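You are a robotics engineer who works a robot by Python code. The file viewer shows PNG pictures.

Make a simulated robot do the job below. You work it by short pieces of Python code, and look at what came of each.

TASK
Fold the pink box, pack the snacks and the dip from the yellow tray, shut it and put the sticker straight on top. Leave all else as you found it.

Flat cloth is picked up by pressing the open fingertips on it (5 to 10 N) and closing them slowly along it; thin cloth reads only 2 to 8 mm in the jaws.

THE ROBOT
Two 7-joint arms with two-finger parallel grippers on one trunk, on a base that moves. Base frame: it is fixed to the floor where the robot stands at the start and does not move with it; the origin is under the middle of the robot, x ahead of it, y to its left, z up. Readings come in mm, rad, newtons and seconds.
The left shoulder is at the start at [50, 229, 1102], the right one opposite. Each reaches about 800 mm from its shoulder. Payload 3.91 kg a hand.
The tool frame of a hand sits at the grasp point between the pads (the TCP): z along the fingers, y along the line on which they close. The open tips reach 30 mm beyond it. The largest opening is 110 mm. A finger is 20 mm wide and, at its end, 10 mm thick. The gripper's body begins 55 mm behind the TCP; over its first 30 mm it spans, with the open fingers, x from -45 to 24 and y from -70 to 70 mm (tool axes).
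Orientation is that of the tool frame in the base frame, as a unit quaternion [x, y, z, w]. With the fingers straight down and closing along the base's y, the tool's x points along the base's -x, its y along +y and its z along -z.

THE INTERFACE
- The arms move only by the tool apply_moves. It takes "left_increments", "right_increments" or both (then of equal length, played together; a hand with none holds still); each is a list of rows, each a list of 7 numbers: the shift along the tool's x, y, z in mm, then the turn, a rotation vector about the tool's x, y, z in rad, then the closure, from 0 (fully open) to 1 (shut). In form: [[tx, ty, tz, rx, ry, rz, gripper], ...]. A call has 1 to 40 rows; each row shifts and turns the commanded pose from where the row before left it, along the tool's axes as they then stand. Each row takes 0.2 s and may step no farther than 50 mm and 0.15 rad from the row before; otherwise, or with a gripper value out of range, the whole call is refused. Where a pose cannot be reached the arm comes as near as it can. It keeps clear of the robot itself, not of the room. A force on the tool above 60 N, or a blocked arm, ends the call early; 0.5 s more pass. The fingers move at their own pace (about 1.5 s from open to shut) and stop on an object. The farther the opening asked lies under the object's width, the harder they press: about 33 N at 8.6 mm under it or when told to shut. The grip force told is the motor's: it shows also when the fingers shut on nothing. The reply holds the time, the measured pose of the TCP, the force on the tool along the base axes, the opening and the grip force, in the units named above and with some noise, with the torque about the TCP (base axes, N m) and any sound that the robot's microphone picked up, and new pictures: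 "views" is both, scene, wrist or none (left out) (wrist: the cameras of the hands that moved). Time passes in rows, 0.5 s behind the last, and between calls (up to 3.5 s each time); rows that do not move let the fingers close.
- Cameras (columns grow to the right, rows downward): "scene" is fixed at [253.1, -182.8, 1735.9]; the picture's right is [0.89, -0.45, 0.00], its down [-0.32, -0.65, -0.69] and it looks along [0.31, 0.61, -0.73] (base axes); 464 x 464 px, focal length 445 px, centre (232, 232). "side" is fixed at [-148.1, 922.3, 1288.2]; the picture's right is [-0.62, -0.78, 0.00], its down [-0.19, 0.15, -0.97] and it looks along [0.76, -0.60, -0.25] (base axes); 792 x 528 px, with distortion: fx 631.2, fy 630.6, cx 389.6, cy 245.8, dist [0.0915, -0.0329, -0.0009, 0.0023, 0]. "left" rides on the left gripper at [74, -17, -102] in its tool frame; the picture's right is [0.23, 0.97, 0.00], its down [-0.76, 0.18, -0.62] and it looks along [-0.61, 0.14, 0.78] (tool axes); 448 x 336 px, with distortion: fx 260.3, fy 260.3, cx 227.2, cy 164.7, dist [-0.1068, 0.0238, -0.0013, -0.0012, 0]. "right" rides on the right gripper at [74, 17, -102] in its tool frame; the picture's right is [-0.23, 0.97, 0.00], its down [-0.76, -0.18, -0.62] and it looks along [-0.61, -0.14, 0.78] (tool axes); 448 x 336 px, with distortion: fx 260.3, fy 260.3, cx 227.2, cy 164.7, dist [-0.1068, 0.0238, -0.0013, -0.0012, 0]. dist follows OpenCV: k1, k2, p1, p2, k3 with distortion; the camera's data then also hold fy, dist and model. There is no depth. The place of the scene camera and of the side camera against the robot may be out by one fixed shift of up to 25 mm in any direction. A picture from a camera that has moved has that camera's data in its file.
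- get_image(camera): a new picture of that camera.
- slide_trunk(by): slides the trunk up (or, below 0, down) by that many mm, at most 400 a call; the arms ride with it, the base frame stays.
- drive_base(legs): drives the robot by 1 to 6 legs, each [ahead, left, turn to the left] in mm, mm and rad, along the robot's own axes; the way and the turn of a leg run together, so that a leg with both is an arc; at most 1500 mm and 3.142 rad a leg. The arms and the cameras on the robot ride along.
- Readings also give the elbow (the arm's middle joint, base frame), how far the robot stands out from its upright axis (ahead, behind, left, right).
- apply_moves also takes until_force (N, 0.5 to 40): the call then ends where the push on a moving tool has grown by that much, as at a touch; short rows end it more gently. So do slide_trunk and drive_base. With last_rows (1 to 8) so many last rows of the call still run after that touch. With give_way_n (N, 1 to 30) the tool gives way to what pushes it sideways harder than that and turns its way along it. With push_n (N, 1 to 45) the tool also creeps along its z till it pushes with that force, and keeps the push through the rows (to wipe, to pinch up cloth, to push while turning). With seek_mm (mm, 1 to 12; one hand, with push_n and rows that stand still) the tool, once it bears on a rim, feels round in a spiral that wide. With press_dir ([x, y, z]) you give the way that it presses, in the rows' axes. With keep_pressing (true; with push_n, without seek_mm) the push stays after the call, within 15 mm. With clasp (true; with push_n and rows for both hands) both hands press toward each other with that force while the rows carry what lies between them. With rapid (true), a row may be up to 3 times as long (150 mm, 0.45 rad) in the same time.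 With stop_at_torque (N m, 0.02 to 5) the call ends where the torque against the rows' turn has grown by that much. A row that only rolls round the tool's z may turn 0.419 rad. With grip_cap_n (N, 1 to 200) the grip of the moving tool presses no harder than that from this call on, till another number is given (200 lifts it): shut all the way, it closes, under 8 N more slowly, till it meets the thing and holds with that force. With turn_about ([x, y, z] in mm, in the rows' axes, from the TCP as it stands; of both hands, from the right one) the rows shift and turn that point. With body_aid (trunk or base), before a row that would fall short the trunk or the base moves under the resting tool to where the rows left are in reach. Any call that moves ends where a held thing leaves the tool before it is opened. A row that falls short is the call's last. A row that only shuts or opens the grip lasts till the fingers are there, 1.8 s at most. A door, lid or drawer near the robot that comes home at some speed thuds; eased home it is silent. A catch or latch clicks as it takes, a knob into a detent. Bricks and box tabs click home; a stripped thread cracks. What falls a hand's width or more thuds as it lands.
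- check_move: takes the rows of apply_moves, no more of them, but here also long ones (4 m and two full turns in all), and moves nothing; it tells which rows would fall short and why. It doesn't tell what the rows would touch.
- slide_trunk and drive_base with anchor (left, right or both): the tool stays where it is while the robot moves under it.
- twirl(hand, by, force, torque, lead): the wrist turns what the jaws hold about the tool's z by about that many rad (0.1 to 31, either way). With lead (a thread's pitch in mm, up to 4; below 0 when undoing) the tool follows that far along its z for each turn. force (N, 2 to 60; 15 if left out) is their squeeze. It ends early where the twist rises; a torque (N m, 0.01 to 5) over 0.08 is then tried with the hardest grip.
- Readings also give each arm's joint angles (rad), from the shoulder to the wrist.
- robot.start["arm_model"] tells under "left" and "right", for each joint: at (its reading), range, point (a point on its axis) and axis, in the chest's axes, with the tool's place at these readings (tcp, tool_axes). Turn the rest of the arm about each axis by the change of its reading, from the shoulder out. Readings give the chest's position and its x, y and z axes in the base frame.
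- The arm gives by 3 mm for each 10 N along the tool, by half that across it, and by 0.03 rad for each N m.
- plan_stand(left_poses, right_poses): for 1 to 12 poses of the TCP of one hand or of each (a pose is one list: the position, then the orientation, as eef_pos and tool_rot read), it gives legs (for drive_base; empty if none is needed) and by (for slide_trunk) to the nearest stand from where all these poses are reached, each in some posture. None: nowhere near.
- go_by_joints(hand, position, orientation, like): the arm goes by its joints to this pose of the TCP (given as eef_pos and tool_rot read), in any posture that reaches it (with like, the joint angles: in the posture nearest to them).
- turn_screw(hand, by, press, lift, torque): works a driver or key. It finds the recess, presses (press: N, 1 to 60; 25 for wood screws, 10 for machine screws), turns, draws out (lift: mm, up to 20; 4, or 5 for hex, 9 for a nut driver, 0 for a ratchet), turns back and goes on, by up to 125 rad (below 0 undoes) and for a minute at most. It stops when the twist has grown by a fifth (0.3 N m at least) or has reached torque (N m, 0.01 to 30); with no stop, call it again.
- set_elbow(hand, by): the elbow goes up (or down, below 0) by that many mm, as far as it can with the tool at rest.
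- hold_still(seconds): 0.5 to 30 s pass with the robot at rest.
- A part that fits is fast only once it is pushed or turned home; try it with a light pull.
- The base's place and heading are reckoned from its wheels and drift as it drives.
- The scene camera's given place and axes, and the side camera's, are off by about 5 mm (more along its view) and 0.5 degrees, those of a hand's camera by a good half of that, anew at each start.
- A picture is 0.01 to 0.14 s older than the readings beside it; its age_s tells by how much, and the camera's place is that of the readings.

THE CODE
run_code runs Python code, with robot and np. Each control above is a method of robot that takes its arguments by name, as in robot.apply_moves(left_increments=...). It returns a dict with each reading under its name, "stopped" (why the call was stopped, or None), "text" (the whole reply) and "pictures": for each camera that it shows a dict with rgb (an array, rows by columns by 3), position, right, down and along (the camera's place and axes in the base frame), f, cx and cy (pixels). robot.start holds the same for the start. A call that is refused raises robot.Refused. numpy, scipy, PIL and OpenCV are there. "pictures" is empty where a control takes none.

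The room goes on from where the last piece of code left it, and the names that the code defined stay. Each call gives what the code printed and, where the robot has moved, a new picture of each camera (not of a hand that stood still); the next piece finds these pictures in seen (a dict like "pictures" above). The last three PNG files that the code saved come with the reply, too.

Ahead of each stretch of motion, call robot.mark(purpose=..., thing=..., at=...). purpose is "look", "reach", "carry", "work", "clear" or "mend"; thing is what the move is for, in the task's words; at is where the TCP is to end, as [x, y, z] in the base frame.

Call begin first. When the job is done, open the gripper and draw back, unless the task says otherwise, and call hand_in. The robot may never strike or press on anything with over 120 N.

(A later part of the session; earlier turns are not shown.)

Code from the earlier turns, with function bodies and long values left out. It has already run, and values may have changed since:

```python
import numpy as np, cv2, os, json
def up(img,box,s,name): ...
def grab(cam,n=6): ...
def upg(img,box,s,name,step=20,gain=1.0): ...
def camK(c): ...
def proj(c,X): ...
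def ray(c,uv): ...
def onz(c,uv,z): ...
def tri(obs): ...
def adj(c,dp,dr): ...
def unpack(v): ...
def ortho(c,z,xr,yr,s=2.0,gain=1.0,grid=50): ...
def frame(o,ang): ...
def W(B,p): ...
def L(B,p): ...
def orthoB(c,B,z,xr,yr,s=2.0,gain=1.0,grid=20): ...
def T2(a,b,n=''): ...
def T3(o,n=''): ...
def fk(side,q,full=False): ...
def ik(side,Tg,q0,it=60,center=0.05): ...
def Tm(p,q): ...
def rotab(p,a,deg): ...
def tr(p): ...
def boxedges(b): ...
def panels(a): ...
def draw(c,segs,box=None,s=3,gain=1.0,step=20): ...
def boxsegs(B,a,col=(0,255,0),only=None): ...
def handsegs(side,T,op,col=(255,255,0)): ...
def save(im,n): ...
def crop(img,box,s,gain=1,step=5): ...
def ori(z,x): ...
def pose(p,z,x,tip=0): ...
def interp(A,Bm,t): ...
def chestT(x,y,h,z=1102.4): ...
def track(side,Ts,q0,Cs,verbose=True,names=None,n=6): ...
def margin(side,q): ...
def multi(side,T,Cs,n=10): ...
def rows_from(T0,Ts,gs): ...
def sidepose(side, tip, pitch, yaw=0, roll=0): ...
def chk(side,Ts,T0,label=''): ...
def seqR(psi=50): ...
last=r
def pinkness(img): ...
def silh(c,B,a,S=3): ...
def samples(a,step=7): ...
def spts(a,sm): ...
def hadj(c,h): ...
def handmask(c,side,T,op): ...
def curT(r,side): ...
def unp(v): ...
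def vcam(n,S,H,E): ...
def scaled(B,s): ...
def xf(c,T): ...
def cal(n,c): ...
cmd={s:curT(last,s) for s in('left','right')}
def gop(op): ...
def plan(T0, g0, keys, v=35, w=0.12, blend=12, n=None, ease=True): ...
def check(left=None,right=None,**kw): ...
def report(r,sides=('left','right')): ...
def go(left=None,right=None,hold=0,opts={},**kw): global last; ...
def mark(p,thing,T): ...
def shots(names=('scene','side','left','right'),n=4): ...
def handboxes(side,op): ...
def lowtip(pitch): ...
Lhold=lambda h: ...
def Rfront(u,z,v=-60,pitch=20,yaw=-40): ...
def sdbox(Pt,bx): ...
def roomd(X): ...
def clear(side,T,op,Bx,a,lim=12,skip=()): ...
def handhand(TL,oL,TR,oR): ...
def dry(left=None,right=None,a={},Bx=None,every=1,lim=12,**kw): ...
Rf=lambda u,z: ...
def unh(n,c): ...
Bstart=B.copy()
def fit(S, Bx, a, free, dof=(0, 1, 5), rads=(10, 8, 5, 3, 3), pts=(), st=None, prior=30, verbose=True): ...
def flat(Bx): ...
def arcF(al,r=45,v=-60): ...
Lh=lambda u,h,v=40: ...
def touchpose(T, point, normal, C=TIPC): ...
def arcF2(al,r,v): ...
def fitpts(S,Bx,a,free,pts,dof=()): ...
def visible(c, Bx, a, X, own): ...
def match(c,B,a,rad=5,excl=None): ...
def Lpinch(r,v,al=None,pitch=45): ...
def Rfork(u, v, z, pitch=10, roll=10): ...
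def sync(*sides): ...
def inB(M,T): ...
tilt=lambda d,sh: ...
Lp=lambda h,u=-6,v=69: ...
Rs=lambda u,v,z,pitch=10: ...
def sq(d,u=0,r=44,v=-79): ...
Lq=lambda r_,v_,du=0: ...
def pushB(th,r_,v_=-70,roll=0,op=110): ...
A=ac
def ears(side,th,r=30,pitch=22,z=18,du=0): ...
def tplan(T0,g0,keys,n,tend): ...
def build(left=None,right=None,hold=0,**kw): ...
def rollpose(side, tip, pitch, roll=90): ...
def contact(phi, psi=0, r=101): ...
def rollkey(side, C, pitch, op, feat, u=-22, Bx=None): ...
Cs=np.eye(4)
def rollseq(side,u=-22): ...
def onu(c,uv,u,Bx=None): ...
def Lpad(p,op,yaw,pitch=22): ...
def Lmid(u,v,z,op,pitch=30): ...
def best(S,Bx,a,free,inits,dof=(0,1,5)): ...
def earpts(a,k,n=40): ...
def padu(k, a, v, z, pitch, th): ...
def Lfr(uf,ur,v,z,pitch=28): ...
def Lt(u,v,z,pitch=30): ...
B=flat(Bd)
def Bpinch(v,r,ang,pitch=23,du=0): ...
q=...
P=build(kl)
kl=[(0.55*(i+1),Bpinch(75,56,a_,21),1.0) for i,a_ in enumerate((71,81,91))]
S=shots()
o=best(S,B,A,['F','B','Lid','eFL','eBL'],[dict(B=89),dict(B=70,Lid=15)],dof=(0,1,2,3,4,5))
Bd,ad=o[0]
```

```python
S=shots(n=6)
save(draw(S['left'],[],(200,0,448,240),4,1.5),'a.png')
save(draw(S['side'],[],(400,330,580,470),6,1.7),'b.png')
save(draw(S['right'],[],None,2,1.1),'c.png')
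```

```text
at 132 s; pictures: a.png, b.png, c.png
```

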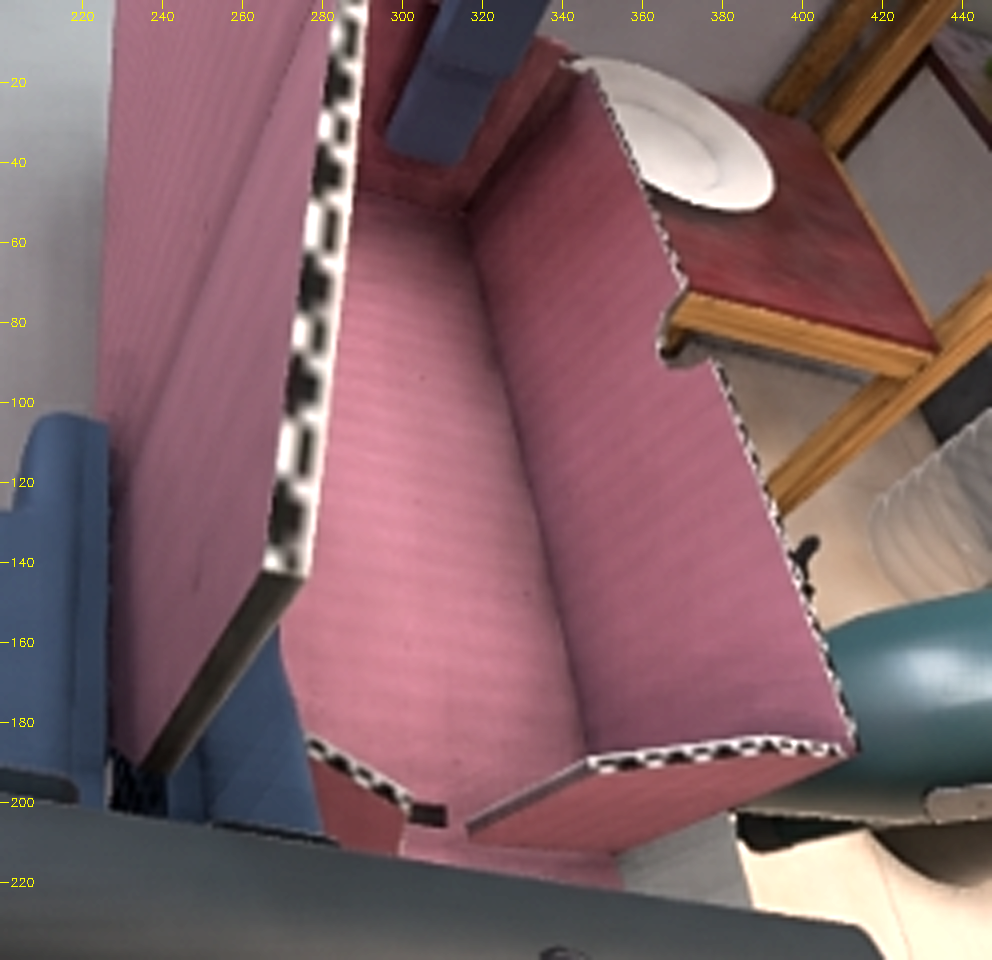

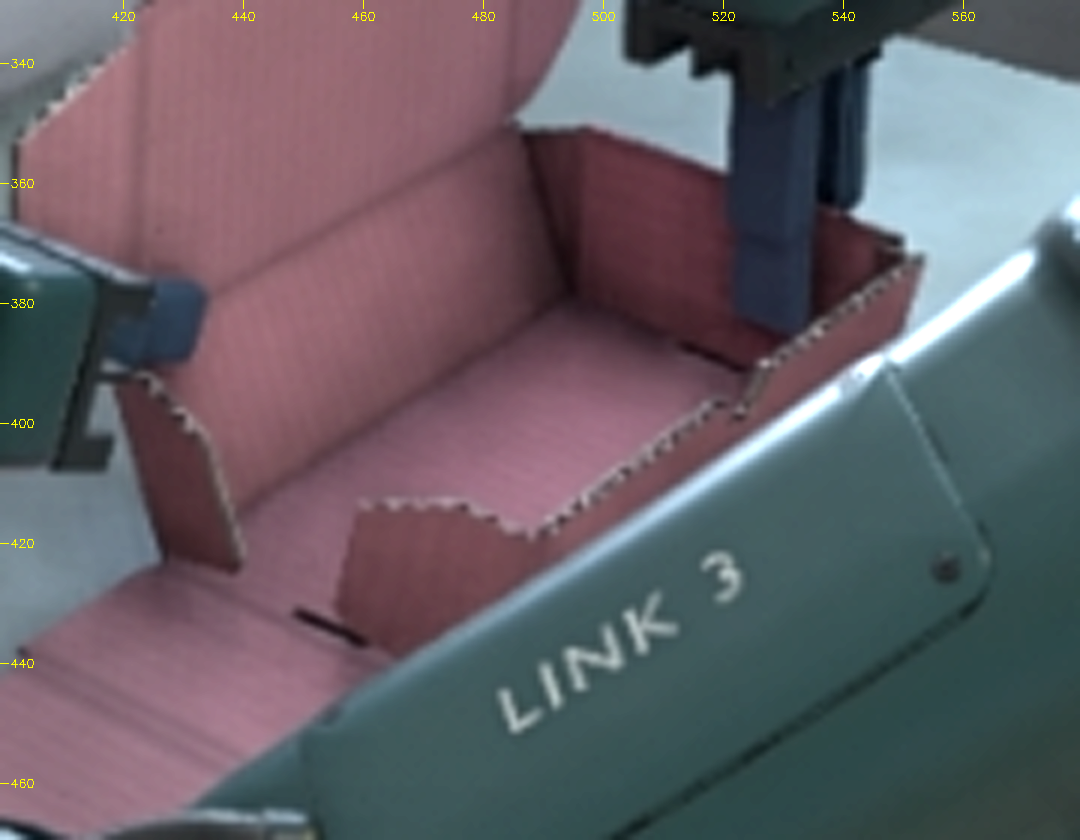

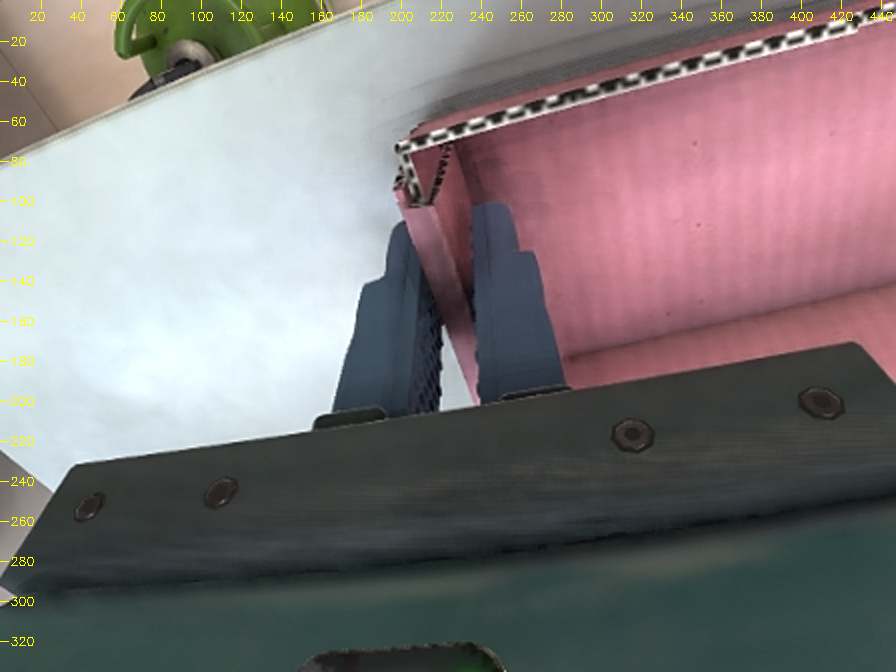

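```python
pts=[('side','base',2,(426.5,423.5)),('side','B',1,(486,351.5)),('side','base',1,(495,380)),('left','F',7,(412,186)),('left','F',1,(345,16)),('right','F',1,(200,74)),('side','F',1,(552,373)),('side','slotL',2,(448.5,432)),('left','base',0,(316.5,53)),('left','eFL',3,(346,189)),('side','eFL',3,(459,414))]
Bq,aq=fitpts(S,B,dict(A,Lid=28,F=78),['F','B','eFL'],pts,dof=(0,1,5))
Bd,ad=fit(S,Bq,aq,['F','B','Lid','eFL','eBL','oR'],dof=(0,1,2,3,4,5),rads=(4,3,3))
save(draw(S['left'],boxsegs(Bd,ad),(200,0,448,240),4,1.5),'a.png')
save(draw(S['side'],boxsegs(Bd,ad),(400,270,580,470),5,1.7),'b.png')
save(draw(S['right'],boxsegs(Bd,ad),None,2,1.1),'c.png')
r=robot.hold_still(0.5) if False else None
print(last['left_mean force'],last['right_mean force'],last['left_wrist_torque'])
```

```text
pose vs start [-10.   -8.6   0. ] [0.  0.  5.3] {'F': (78.4, 0.5), 'B': (68.6, 1.6), 'eFL': (82.2, 0.7)} {} [[-1.0, 2.2], [0.1, 0.8], [0.1, 0.8], [-0.1, -1.9], [2.8, -0.2], [0.4, 0.4], [0.5, -0.9], [-1.3, 1.5], [-0.3, -0.8], [0.1, -0.0], [-0.4, -0.5]]
pose vs start [-10.8  -7.    2.4] [ 0.5 -3.8  5.6] {'F': (82.8, 0.3), 'B': (61.9, 0.4), 'Lid': (27.3, 0.4), 'eFL': (84.3, 0.9), 'eBL': (64.4, 30.0), 'oR': (80.5, 1.8)} {'scene': (65, 0.34), 'side': (81, 0.31), 'left': (67, 0.2), 'right': (34, 0.25)} []
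[4.88, 6.81, 5.29] [-3.0, -5.54, 0.68] [-0.02, 0.38, 0.38]
at 132 s; pictures: a.png, b.png, c.png
```

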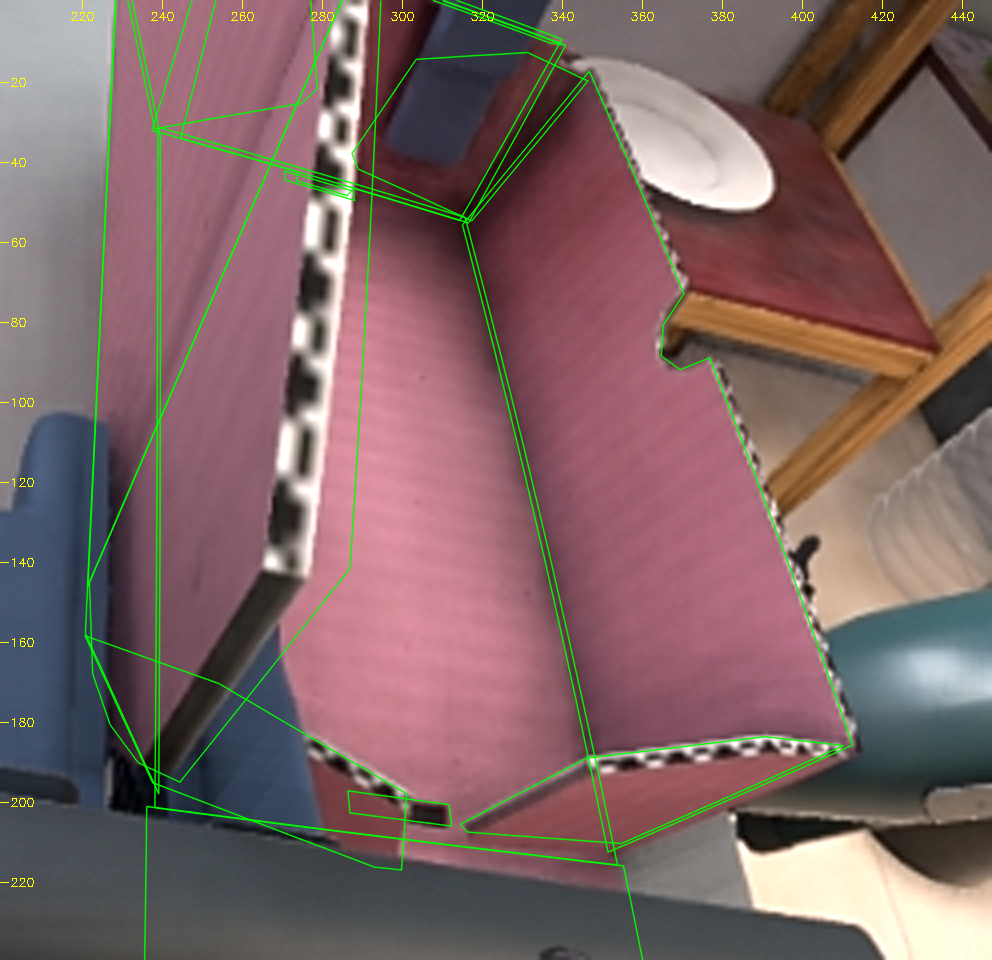

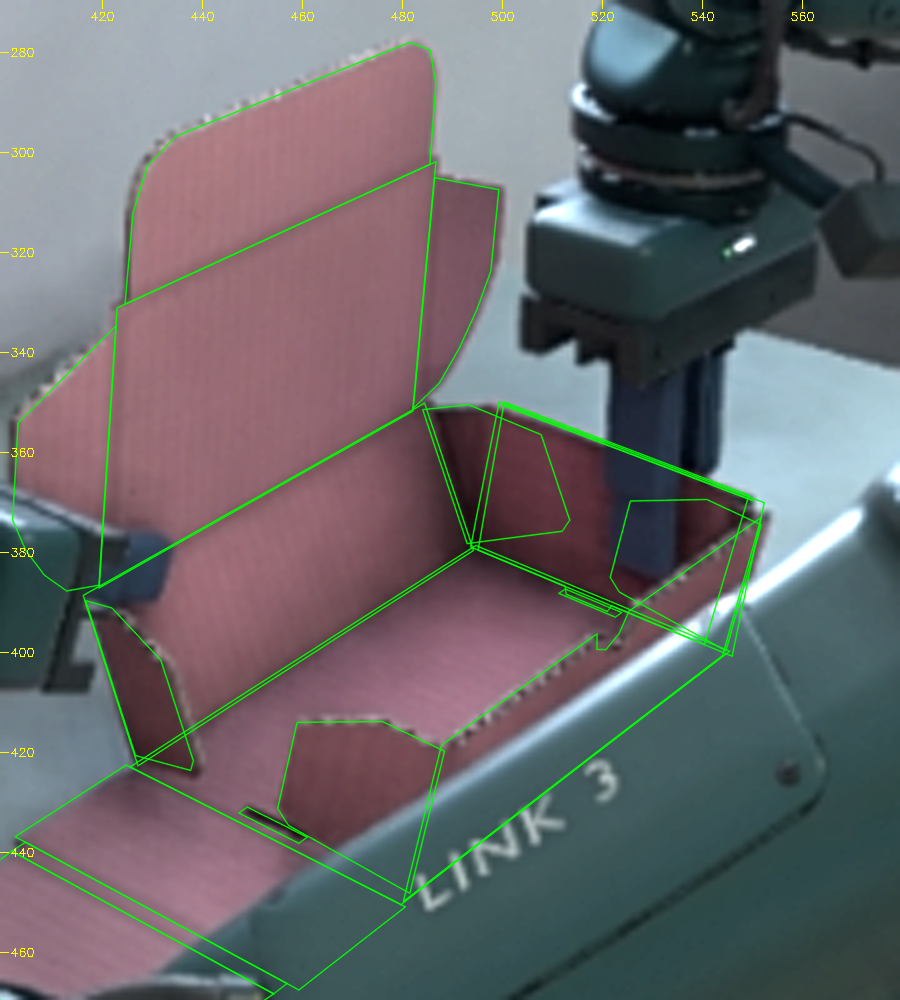

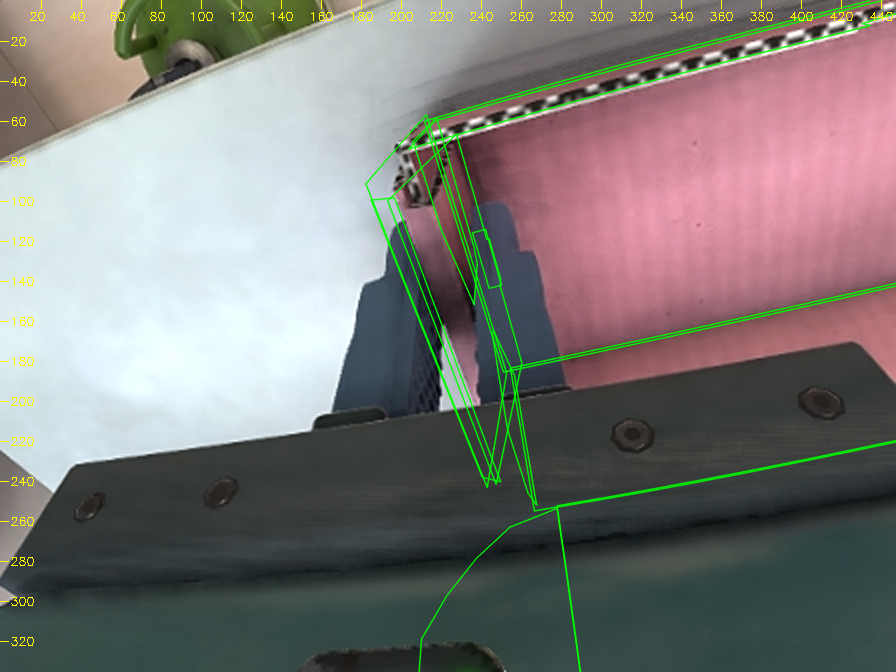

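```python
A.update(ad); A['oR']=88
Bold=B.copy()
K1=rollkey('right',contact(90,160,92),90,22,0,-23); K2=rollkey('right',contact(90,128,92),86,42,0,-23)
for K in (K1,K2): print(L(B,W(K[0],[0,0,30])).round(1),clear('right',K[0],42,B,dict(A,B=90,Lid=3),25,skip=('oR','sR','iR','eFR','eBR','base')))
mark('mend','right inner wall of the pink box',K2[0])
go(None,[(0.7,*K1),(1.6,*K2)],hold=4)
report(last,['left'])
S=shots()
save(draw(S['left'],[],None,2,1.5),'a.png')
save(draw(S['side'],[],(400,270,580,470),5,1.7),'b.png')
```

```text
[-23.  -95.2  26. ] [(18.8, 'f+', 'F'), (20.7, 'motor', 'T'), (21.5, 'motor', 'Lid'), (21.8, 'f+2', 'F'), (21.8, 'motor', 'wR'), (24.8, 'f-', 'F'), (24.8, 'wrist', 'T')]
[-23.  -92.2  35.3] [(20.1, 'f+', 'F'), (20.2, 'motor', 'T'), (21.5, 'motor', 'Lid'), (21.8, 'motor', 'wR'), (23.5, 'f+2', 'F'), (23.7, 'f-', 'F')]
right tip(box) [-23.4 -91.2  36.4] err [-0.5  0.9  1.1] [ 0.002 -0.     0.004] F(box) [-0.1 -0.1  0.3] M [0.03, 0.02, -0.02] open 42.3 grip 0.3 q [ 1.07  0.57 -1.16  1.84 -1.91  1.73 -2.03]
t 134.5 stopped: None ["right joints allow a turn about the tool's z of: [5.061, -1.047]"]
left tip(box) [48.5 76.5 55.8] err [-0.6  1.4  0.9] [ 0.002  0.003 -0.002] F(box) [-2.1 -1.2  3.3] M [0.08, 0.13, 0.03] open 2.8 grip 32.8 q [ 0.69  0.65 -0.78  1.47  2.01 -1.08  1.84]
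t 134.5 stopped: None ["right joints allow a turn about the tool's z of: [5.061, -1.047]"]
at 135 s; pictures: scene, right, left, side, a.png, b.png
```

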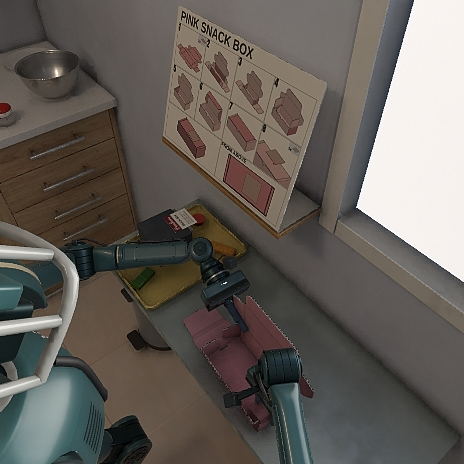

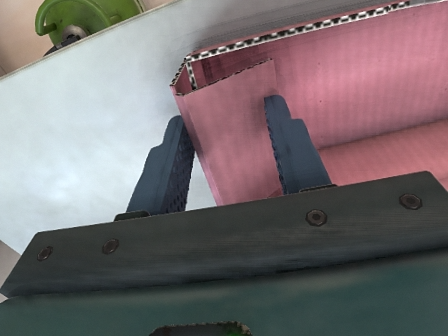

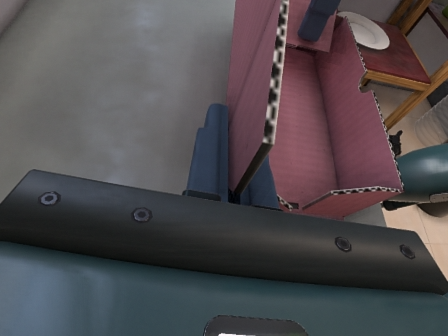

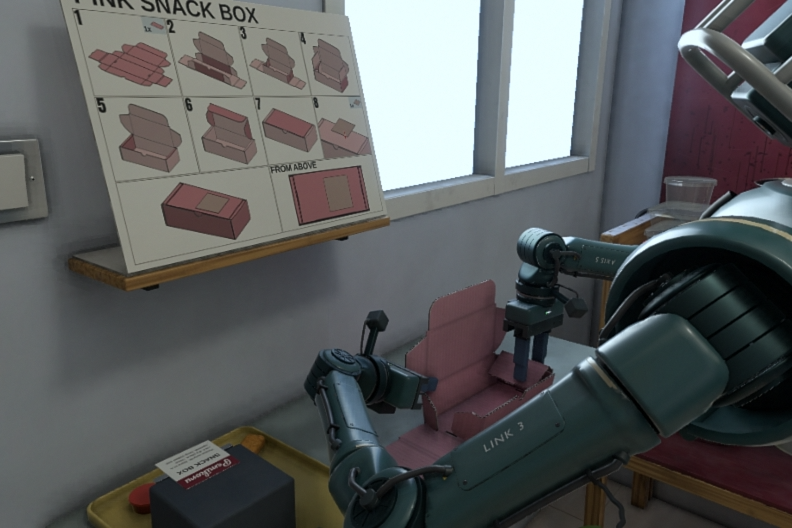

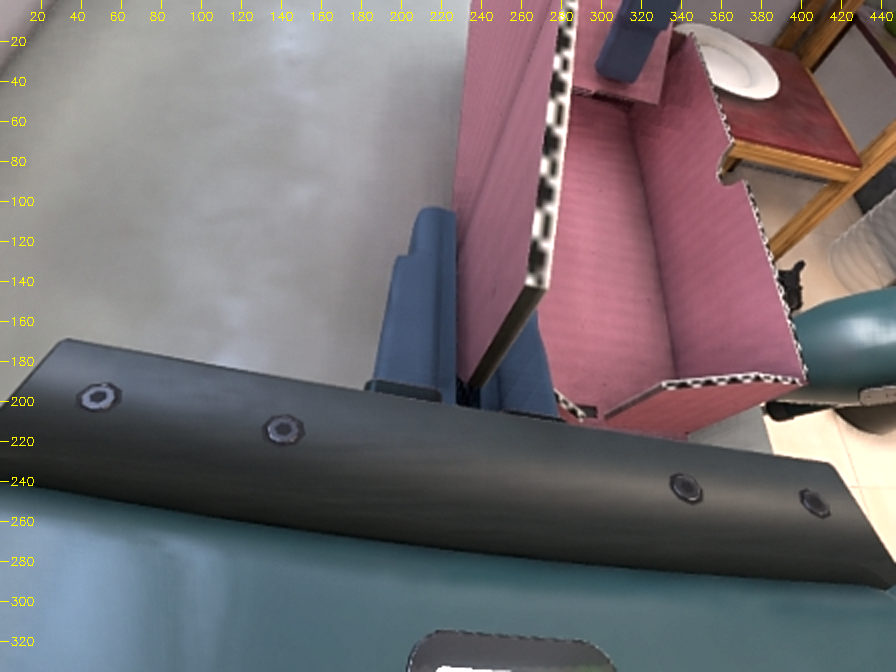

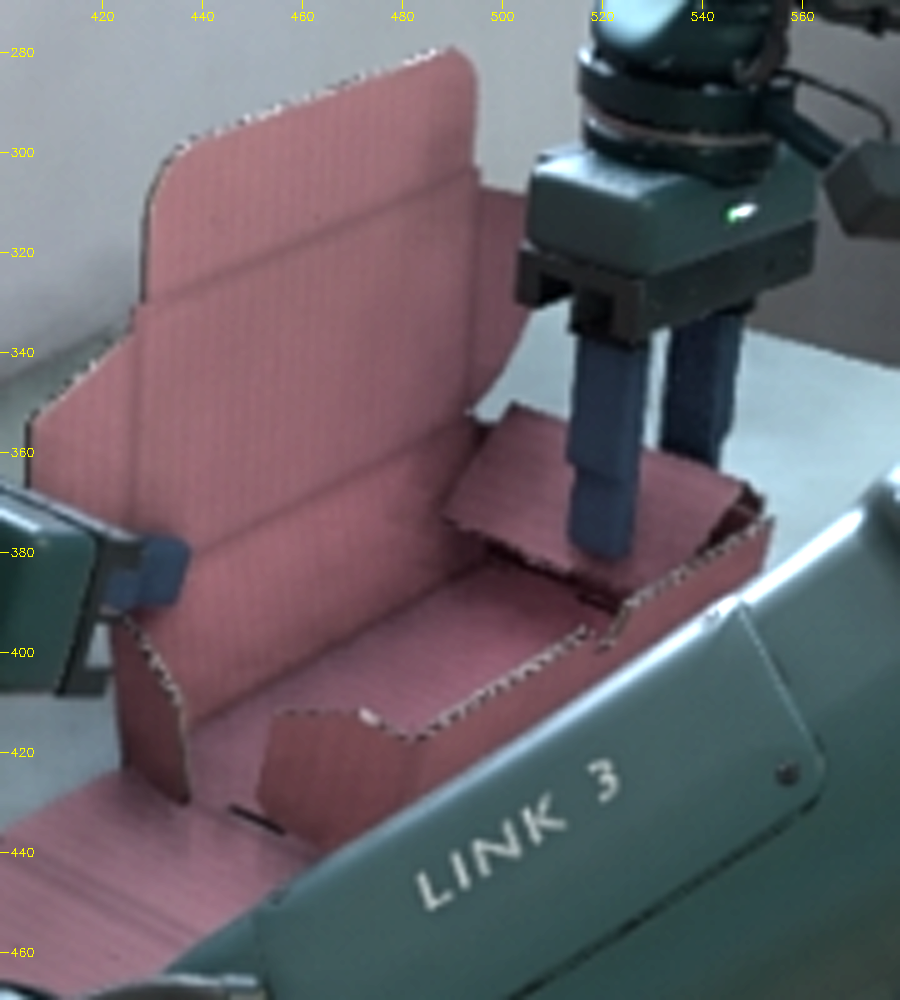

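```python
Bd,ad=fit(S,B@tr((-8,0,0)),dict(A,B=82,Lid=9,F=77,oR=78,sR=50,iR=85),['F','B','Lid','eFL','eBL','oR','iR'],dof=(0,1,5),rads=(8,5,3,3))
save(draw(S['left'],boxsegs(Bd,ad),(200,0,448,240),4,1.5),'a.png')
save(draw(S['side'],boxsegs(Bd,ad),(400,270,580,470),5,1.7),'b.png')
save(draw(S['right'],boxsegs(Bd,ad),(140,0,340,200),5,1.1),'c.png')
```

```text
pose vs start [-6.6 -4.7  0. ] [0.  0.  2.6] {'F': (78.3, 0.2), 'B': (81.5, 0.2), 'Lid': (11.1, 0.3), 'eFL': (86.8, 0.6), 'eBL': (64.4, 30.0), 'oR': (75.6, 0.4), 'iR': (136.5, 1.2)} {'scene': (60, 1.15), 'side': (66, 0.36), 'left': (108, 0.42), 'right': (33, 0.49)} []
at 135 s; pictures: a.png, b.png, c.png
```

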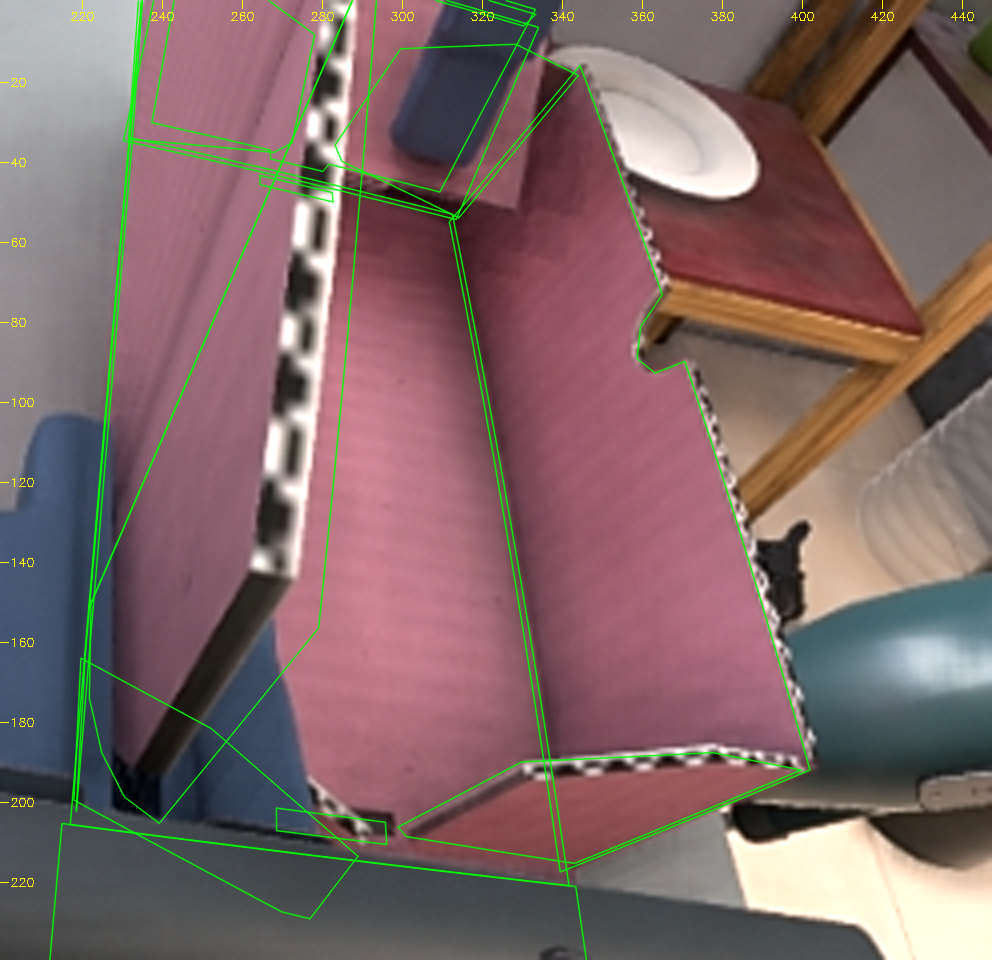

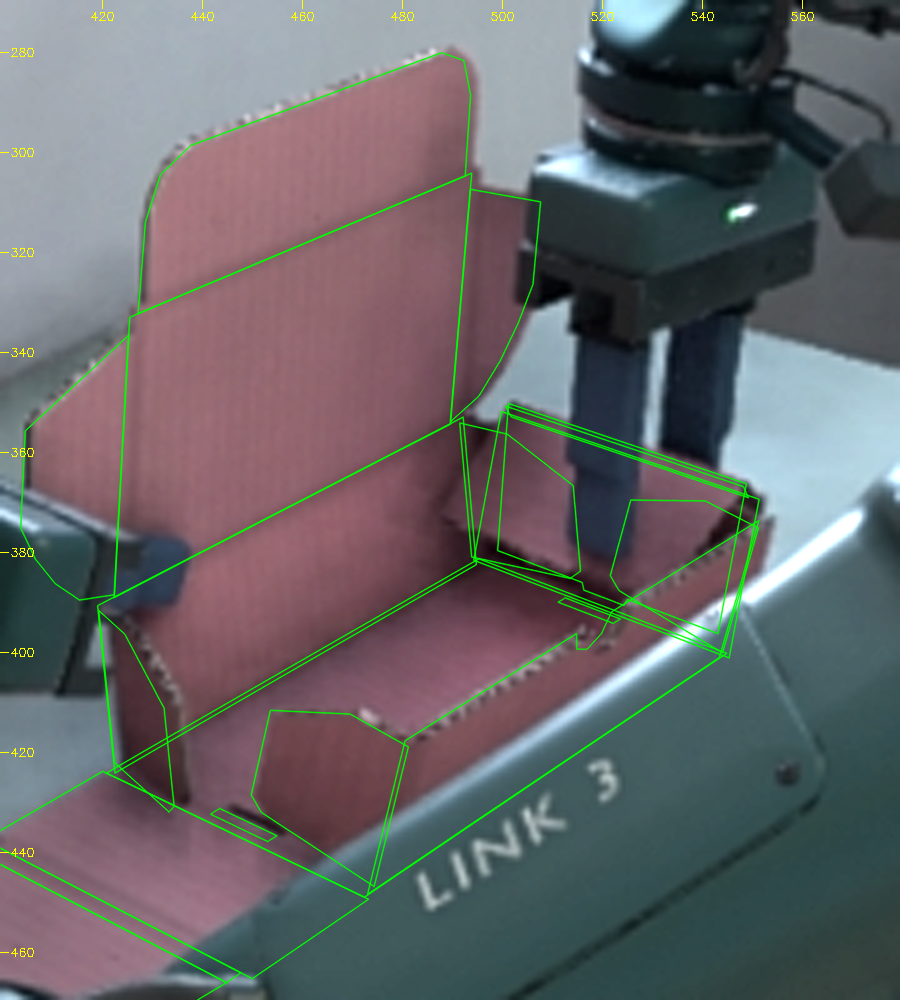

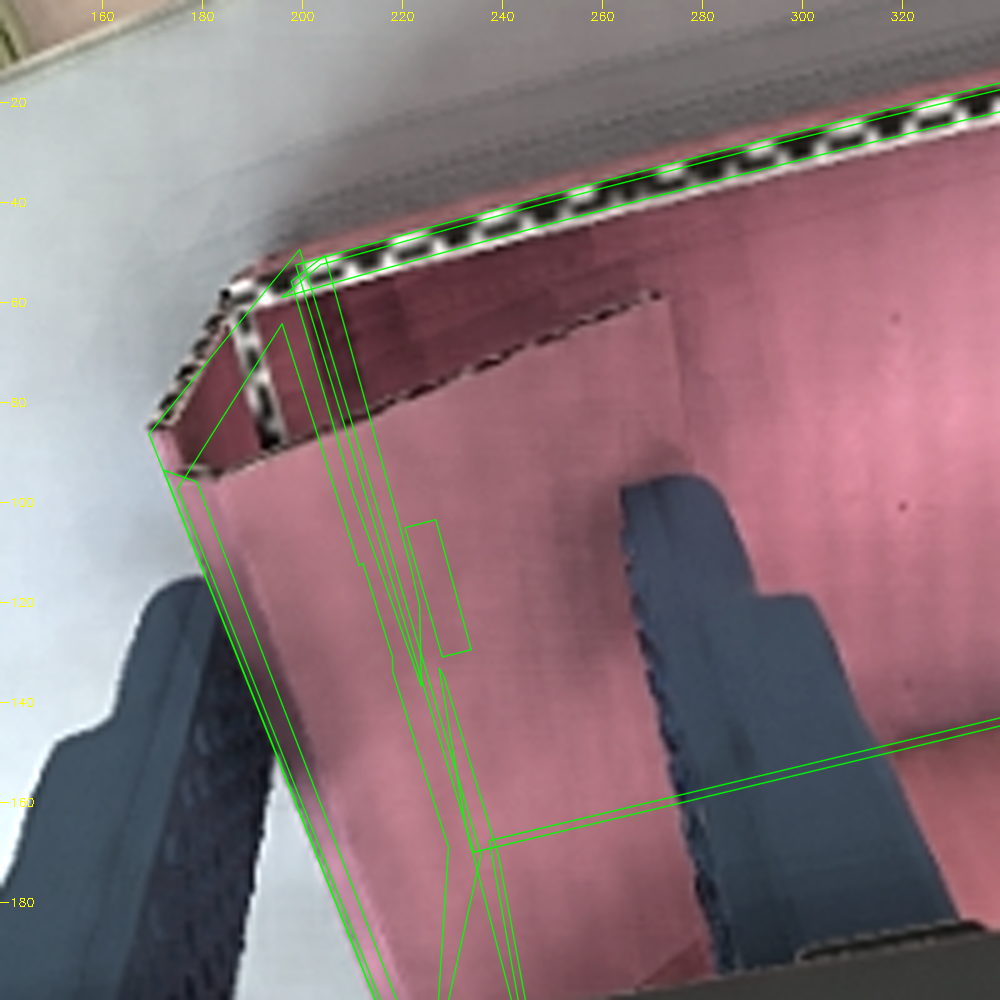

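```python
pts=[('side','base',2,(423.5,423.5)),('side','B',1,(495,353.5)),('left','F',7,(400,190.5)),('left','F',1,(343.5,16.5)),('right','F',1,(187,62)),('side','F',1,(553.5,373.5)),('side','slotL',2,(445.5,431.8)),('side','slotL',0,(456.7,435.7)),('side','eFL',3,(453.7,412.5)),('right','iR',7,(273.5,59.5)),('right','sR',0,(175,95.5)),('side','eBL',2,(437,429.5))]
Bq,aq=fitpts(S,Bd,dict(ad,iR=85),['F','B','eFL','oR','iR','eBL'],pts,dof=(0,1,5))
Bd,ad=fit(S,Bq,aq,['F','B','Lid','eFL','eBL','oR','iR'],dof=(0,1,2,3,4,5),rads=(3,3))
save(draw(S['left'],boxsegs(Bd,ad),(200,0,448,240),4,1.5),'a.png')
save(draw(S['side'],boxsegs(Bd,ad),(400,270,580,470),5,1.7),'b.png')
save(draw(S['right'],boxsegs(Bd,ad),(140,0,340,200),5,1.1),'c.png')
```

```text
pose vs start [-6.4 -8.   0. ] [0.  0.  2.8] {'F': (77.8, 0.3), 'B': (83.6, 1.0), 'eFL': (80.1, 2.0), 'oR': (80.8, 0.4), 'iR': (76.0, 0.6), 'eBL': (67.0, 1.5)} {} [[-1.3, -0.1], [-1.1, -0.9], [1.4, -3.4], [0.3, -2.4], [1.1, -0.9], [-1.1, -0.5], [-2.4, -0.2], [-0.3, 0.2], [-0.3, -0.3], [-0.1, 0.4], [-0.1, -1.0], [0.4, 1.2]]
pose vs start [-6.5 -6.8 -0.1] [0.2 0.3 2.5] {'F': (78.1, 0.3), 'B': (83.0, 0.8), 'Lid': (9.2, 1.0), 'eFL': (83.0, 0.6), 'eBL': (67.0, 30.0), 'oR': (78.2, 0.5), 'iR': (85.8, 23.6)} {'scene': (60, 1.12), 'side': (70, 0.28), 'left': (75, 0.37), 'right': (40, 1.16)} []
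at 135 s; pictures: a.png, b.png, c.png
```

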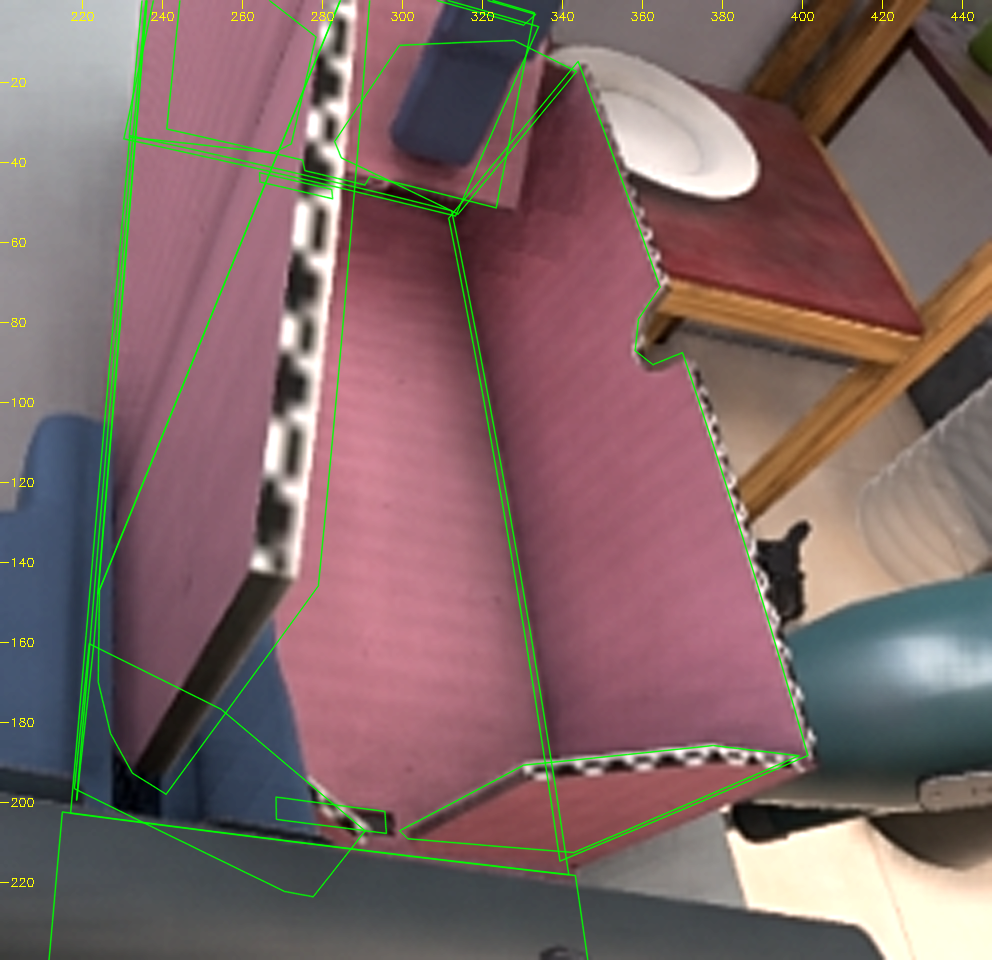

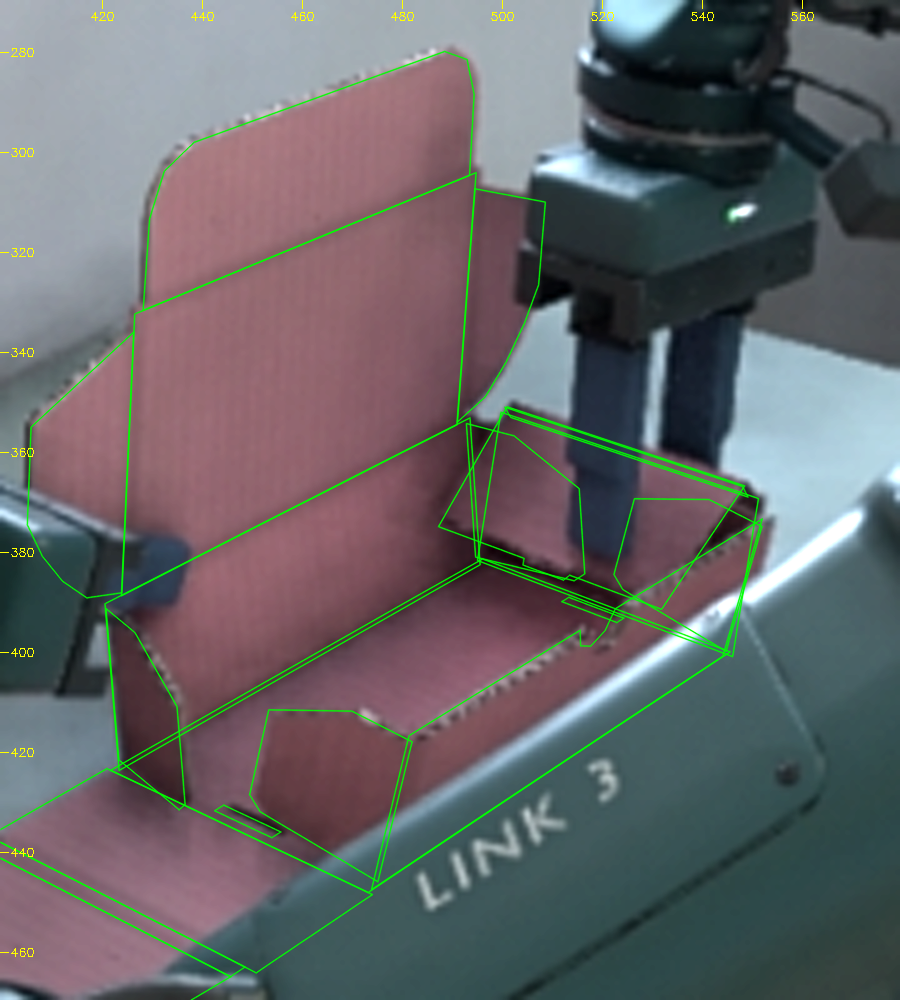

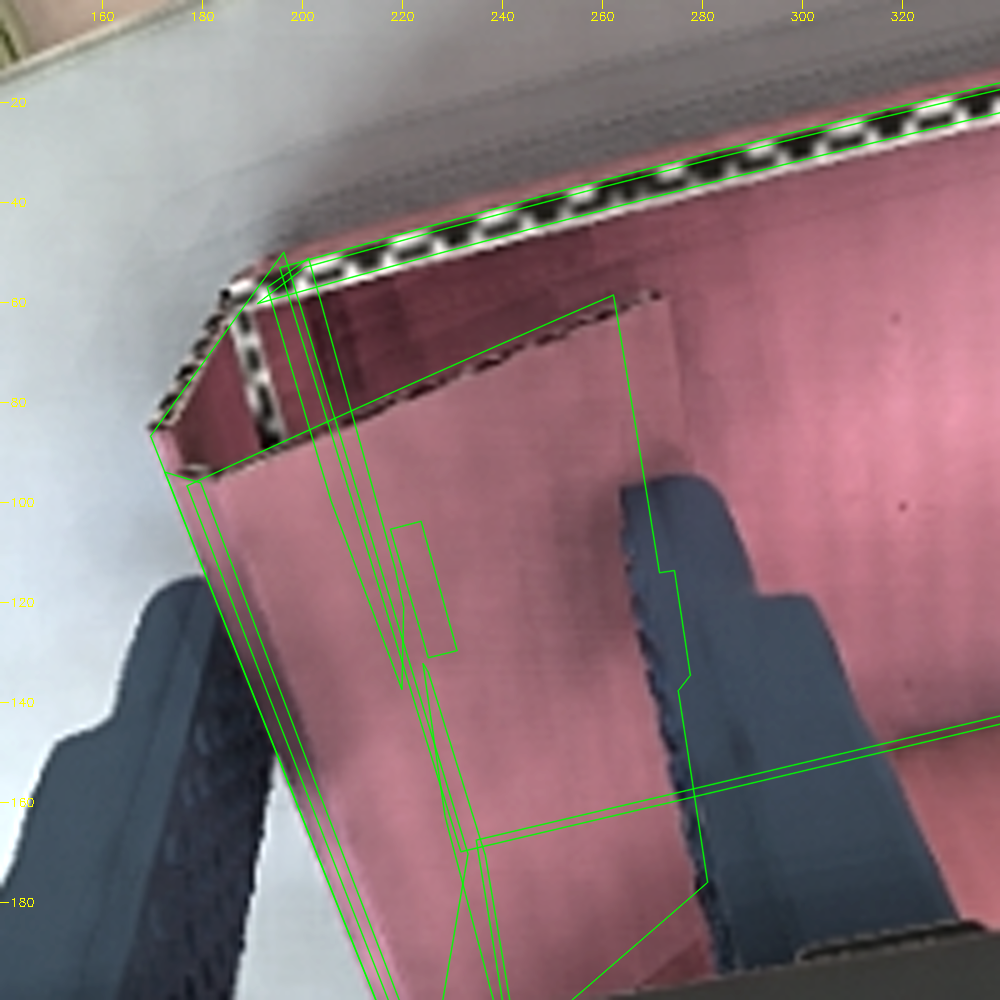

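```python
B=flat(Bd)@tr((0,-0.8,0)); A.update(ad)
Lu=inB(rotab((49.5,0,-1),(0,1,0),-7),cmd['left'])
seq=rollseq('right',-23)
Tend=B@rollpose('right',(-23,-99.8,21),90)
K0=rollkey('right',contact(90,128,92),86,42,0,-23)
kl=[(0.9,Lu,None)]
kr=[(0.6,*K0),(1.1,*seq[4]),(1.7,seq[5][0],gop(18)),(2.4,Tend,gop(6))]
print(clear('right',Tend,6,B,dict(A,B=90,Lid=9),25,skip=('oR','sR','iR','eFR','eBR','base')))
mark('work','right inner wall of the pink box',Tend)
go(kl,kr,hold=3)
S=shots()
Bd,ad=fit(S,B,dict(A,B=89,oR=90,sR=75,iR=103),['F','B','Lid','eFL','oR'],dof=(0,1,5),rads=(6,4,3))
save(draw(S['side'],boxsegs(Bd,ad),(400,270,580,470),5,1.7),'b.png')
save(draw(S['right'],[],(185,60,265,130),12,1.2,step=10),'c.png')
```

```text
[(9.4, 'wrist', 'T'), (9.8, 'motor', 'T'), (11.6, 'motor', 'Lid'), (12.5, 'motor', 'wR'), (12.8, 'ring', 'T'), (19.8, 'f+', 'F'), (19.9, 'f-', 'F')]
left tip(box) [50.  77.8 57.2] err [-0.5  4.1  1.9] [ 0.004 -0.001 -0.002] F(box) [0.2 1.4 2.1] M [-0.14, 0.06, -0.01] open 2.5 grip 32.9 q [ 0.64  0.68 -0.76  1.55  1.97 -1.02  1.76]
right tip(box) [-23.5 -97.6  25.5] err [-0.9  2.   4.5] [ 0.002 -0.002 -0.002] F(box) [-0.5  2.   9.2] M [-0.11, 0.14, -0.16] open 8.6 grip 21.7 q [ 1.08  0.57 -1.2   1.84 -1.95  1.75 -2.02]
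t 137.8 stopped: None ["left joints allow a turn about the tool's z of: [4.712, -1.745]", "right joints allow a turn about the tool's z of: [5.061, -1.047]"]
pose vs start [-5.3 -3.   0. ] [0.  0.  1.8] {'F': (77.9, 0.2), 'B': (89.1, 0.2), 'Lid': (10.7, 0.3), 'eFL': (86.6, 0.6), 'oR': (80.5, 1.1)} {'scene': (28, 0.38), 'side': (141, 0.48), 'left': (84, 0.31), 'right': (26, 3.17)} []
at 138 s; pictures: scene, right, left, side, b.png, c.png
```

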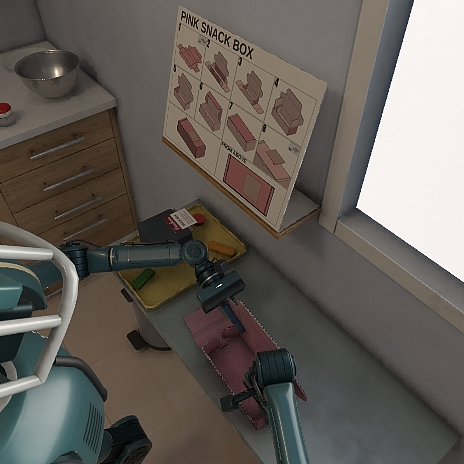

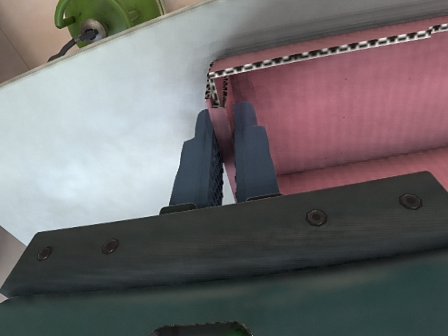

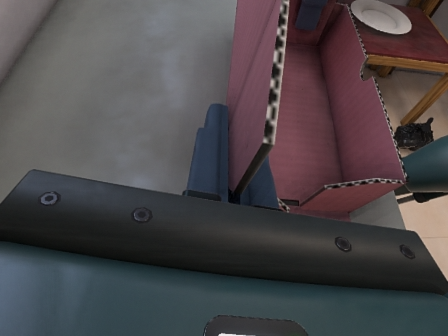

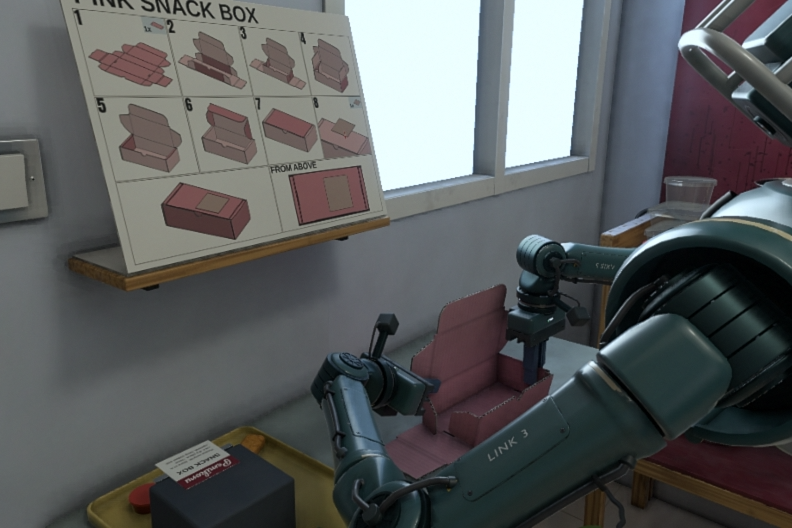

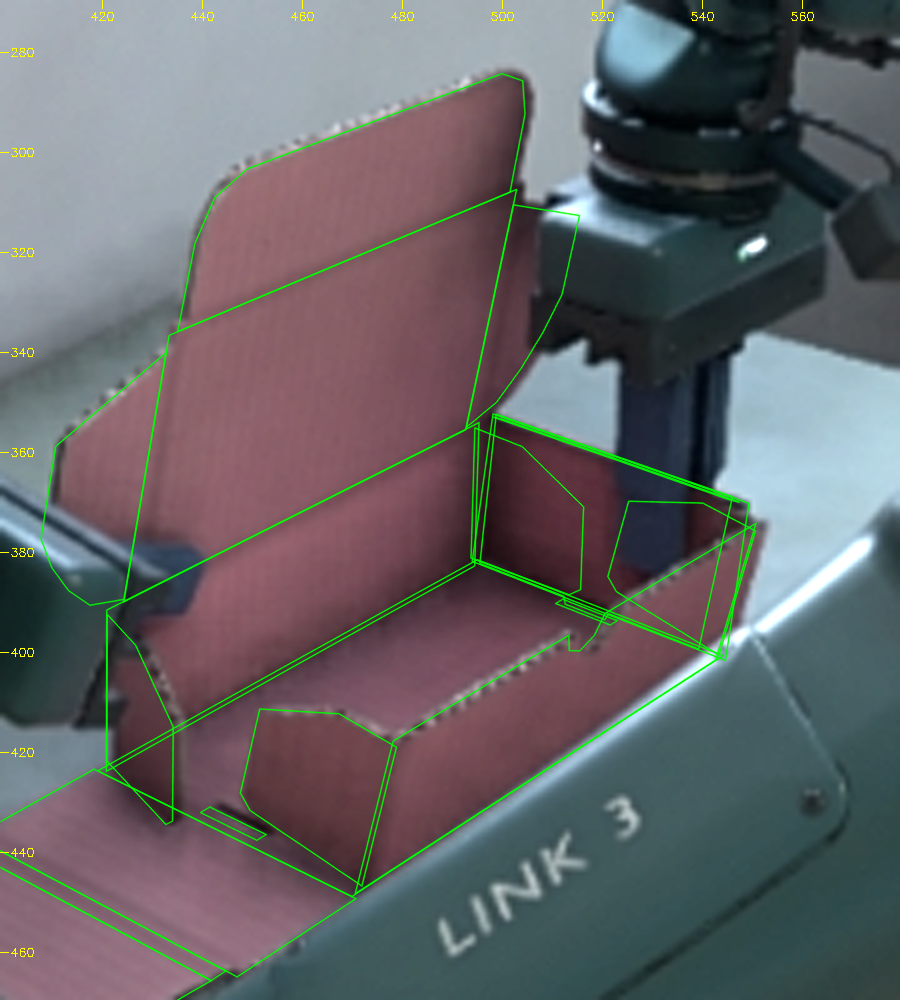

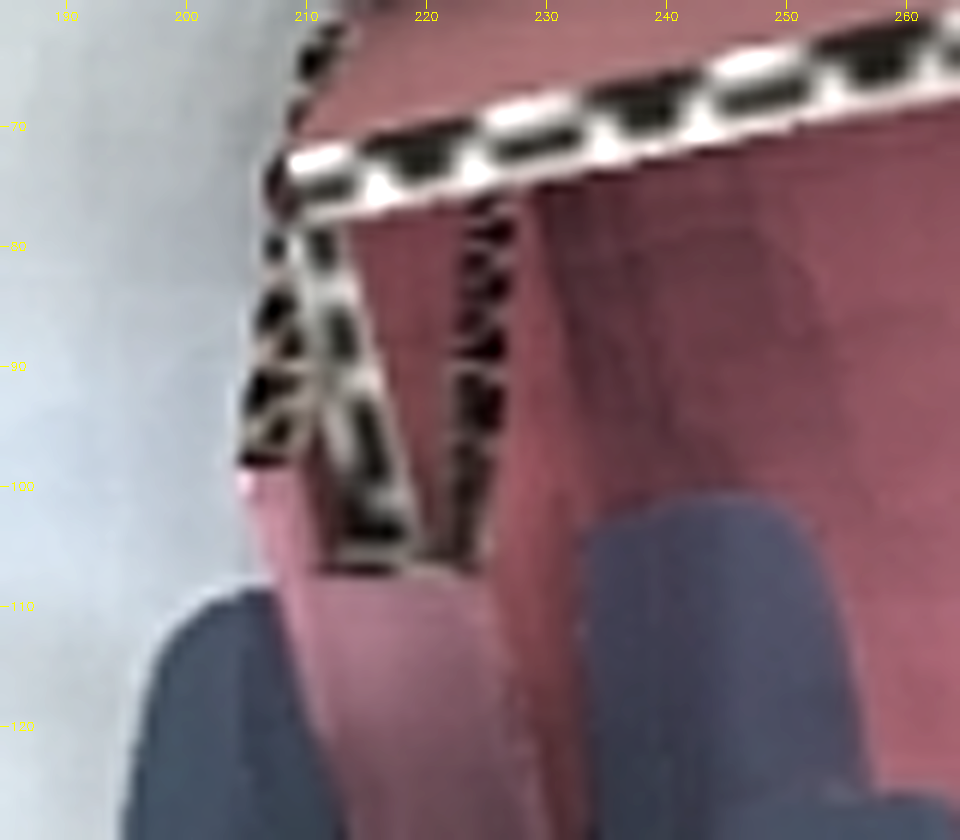

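```python
save(draw(S['left'],boxsegs(Bd,ad),(250,0,448,240),4,1.5),'a.png')
pts=[('side','base',2,(422.5,423.5)),('right','F',1,(209,78)),('side','F',1,(552.5,374)),('side','slotL',2,(443,431.3)),('side','slotL',0,(454.3,435.6)),('right','sR',0,(211.5,106.5)),('side','eFL',3,(451.7,412))]
Bq,aq=fitpts(S,Bd,dict(ad,oR=90),['F','eFL'],pts,dof=(0,1,5))
print(L(Bq,W(curT(last,'left'),[0,0,30])),L(Bq,W(curT(last,'right'),[0,0,30])))
save(draw(S['left'],boxsegs(Bq,aq),(250,0,448,240),4,1.5),'b.png')
save(draw(S['scene'],boxsegs(Bq,aq),(170,280,330,440),6,1.5),'c.png')
```

```text
pose vs start [-6.4 -6.6  0. ] [0.  0.  2.2] {'F': (78.3, 0.4), 'eFL': (80.4, 2.0)} {} [[-1.2, -0.1], [0.3, -0.2], [-0.5, -0.6], [-1.0, 0.3], [0.9, 0.4], [-0.6, 0.0], [0.3, 0.3]]
[49.37421659 77.09821582 57.23803825] [-23.12911737 -98.72773596  25.45238145]
at 138 s; pictures: a.png, b.png, c.png
```

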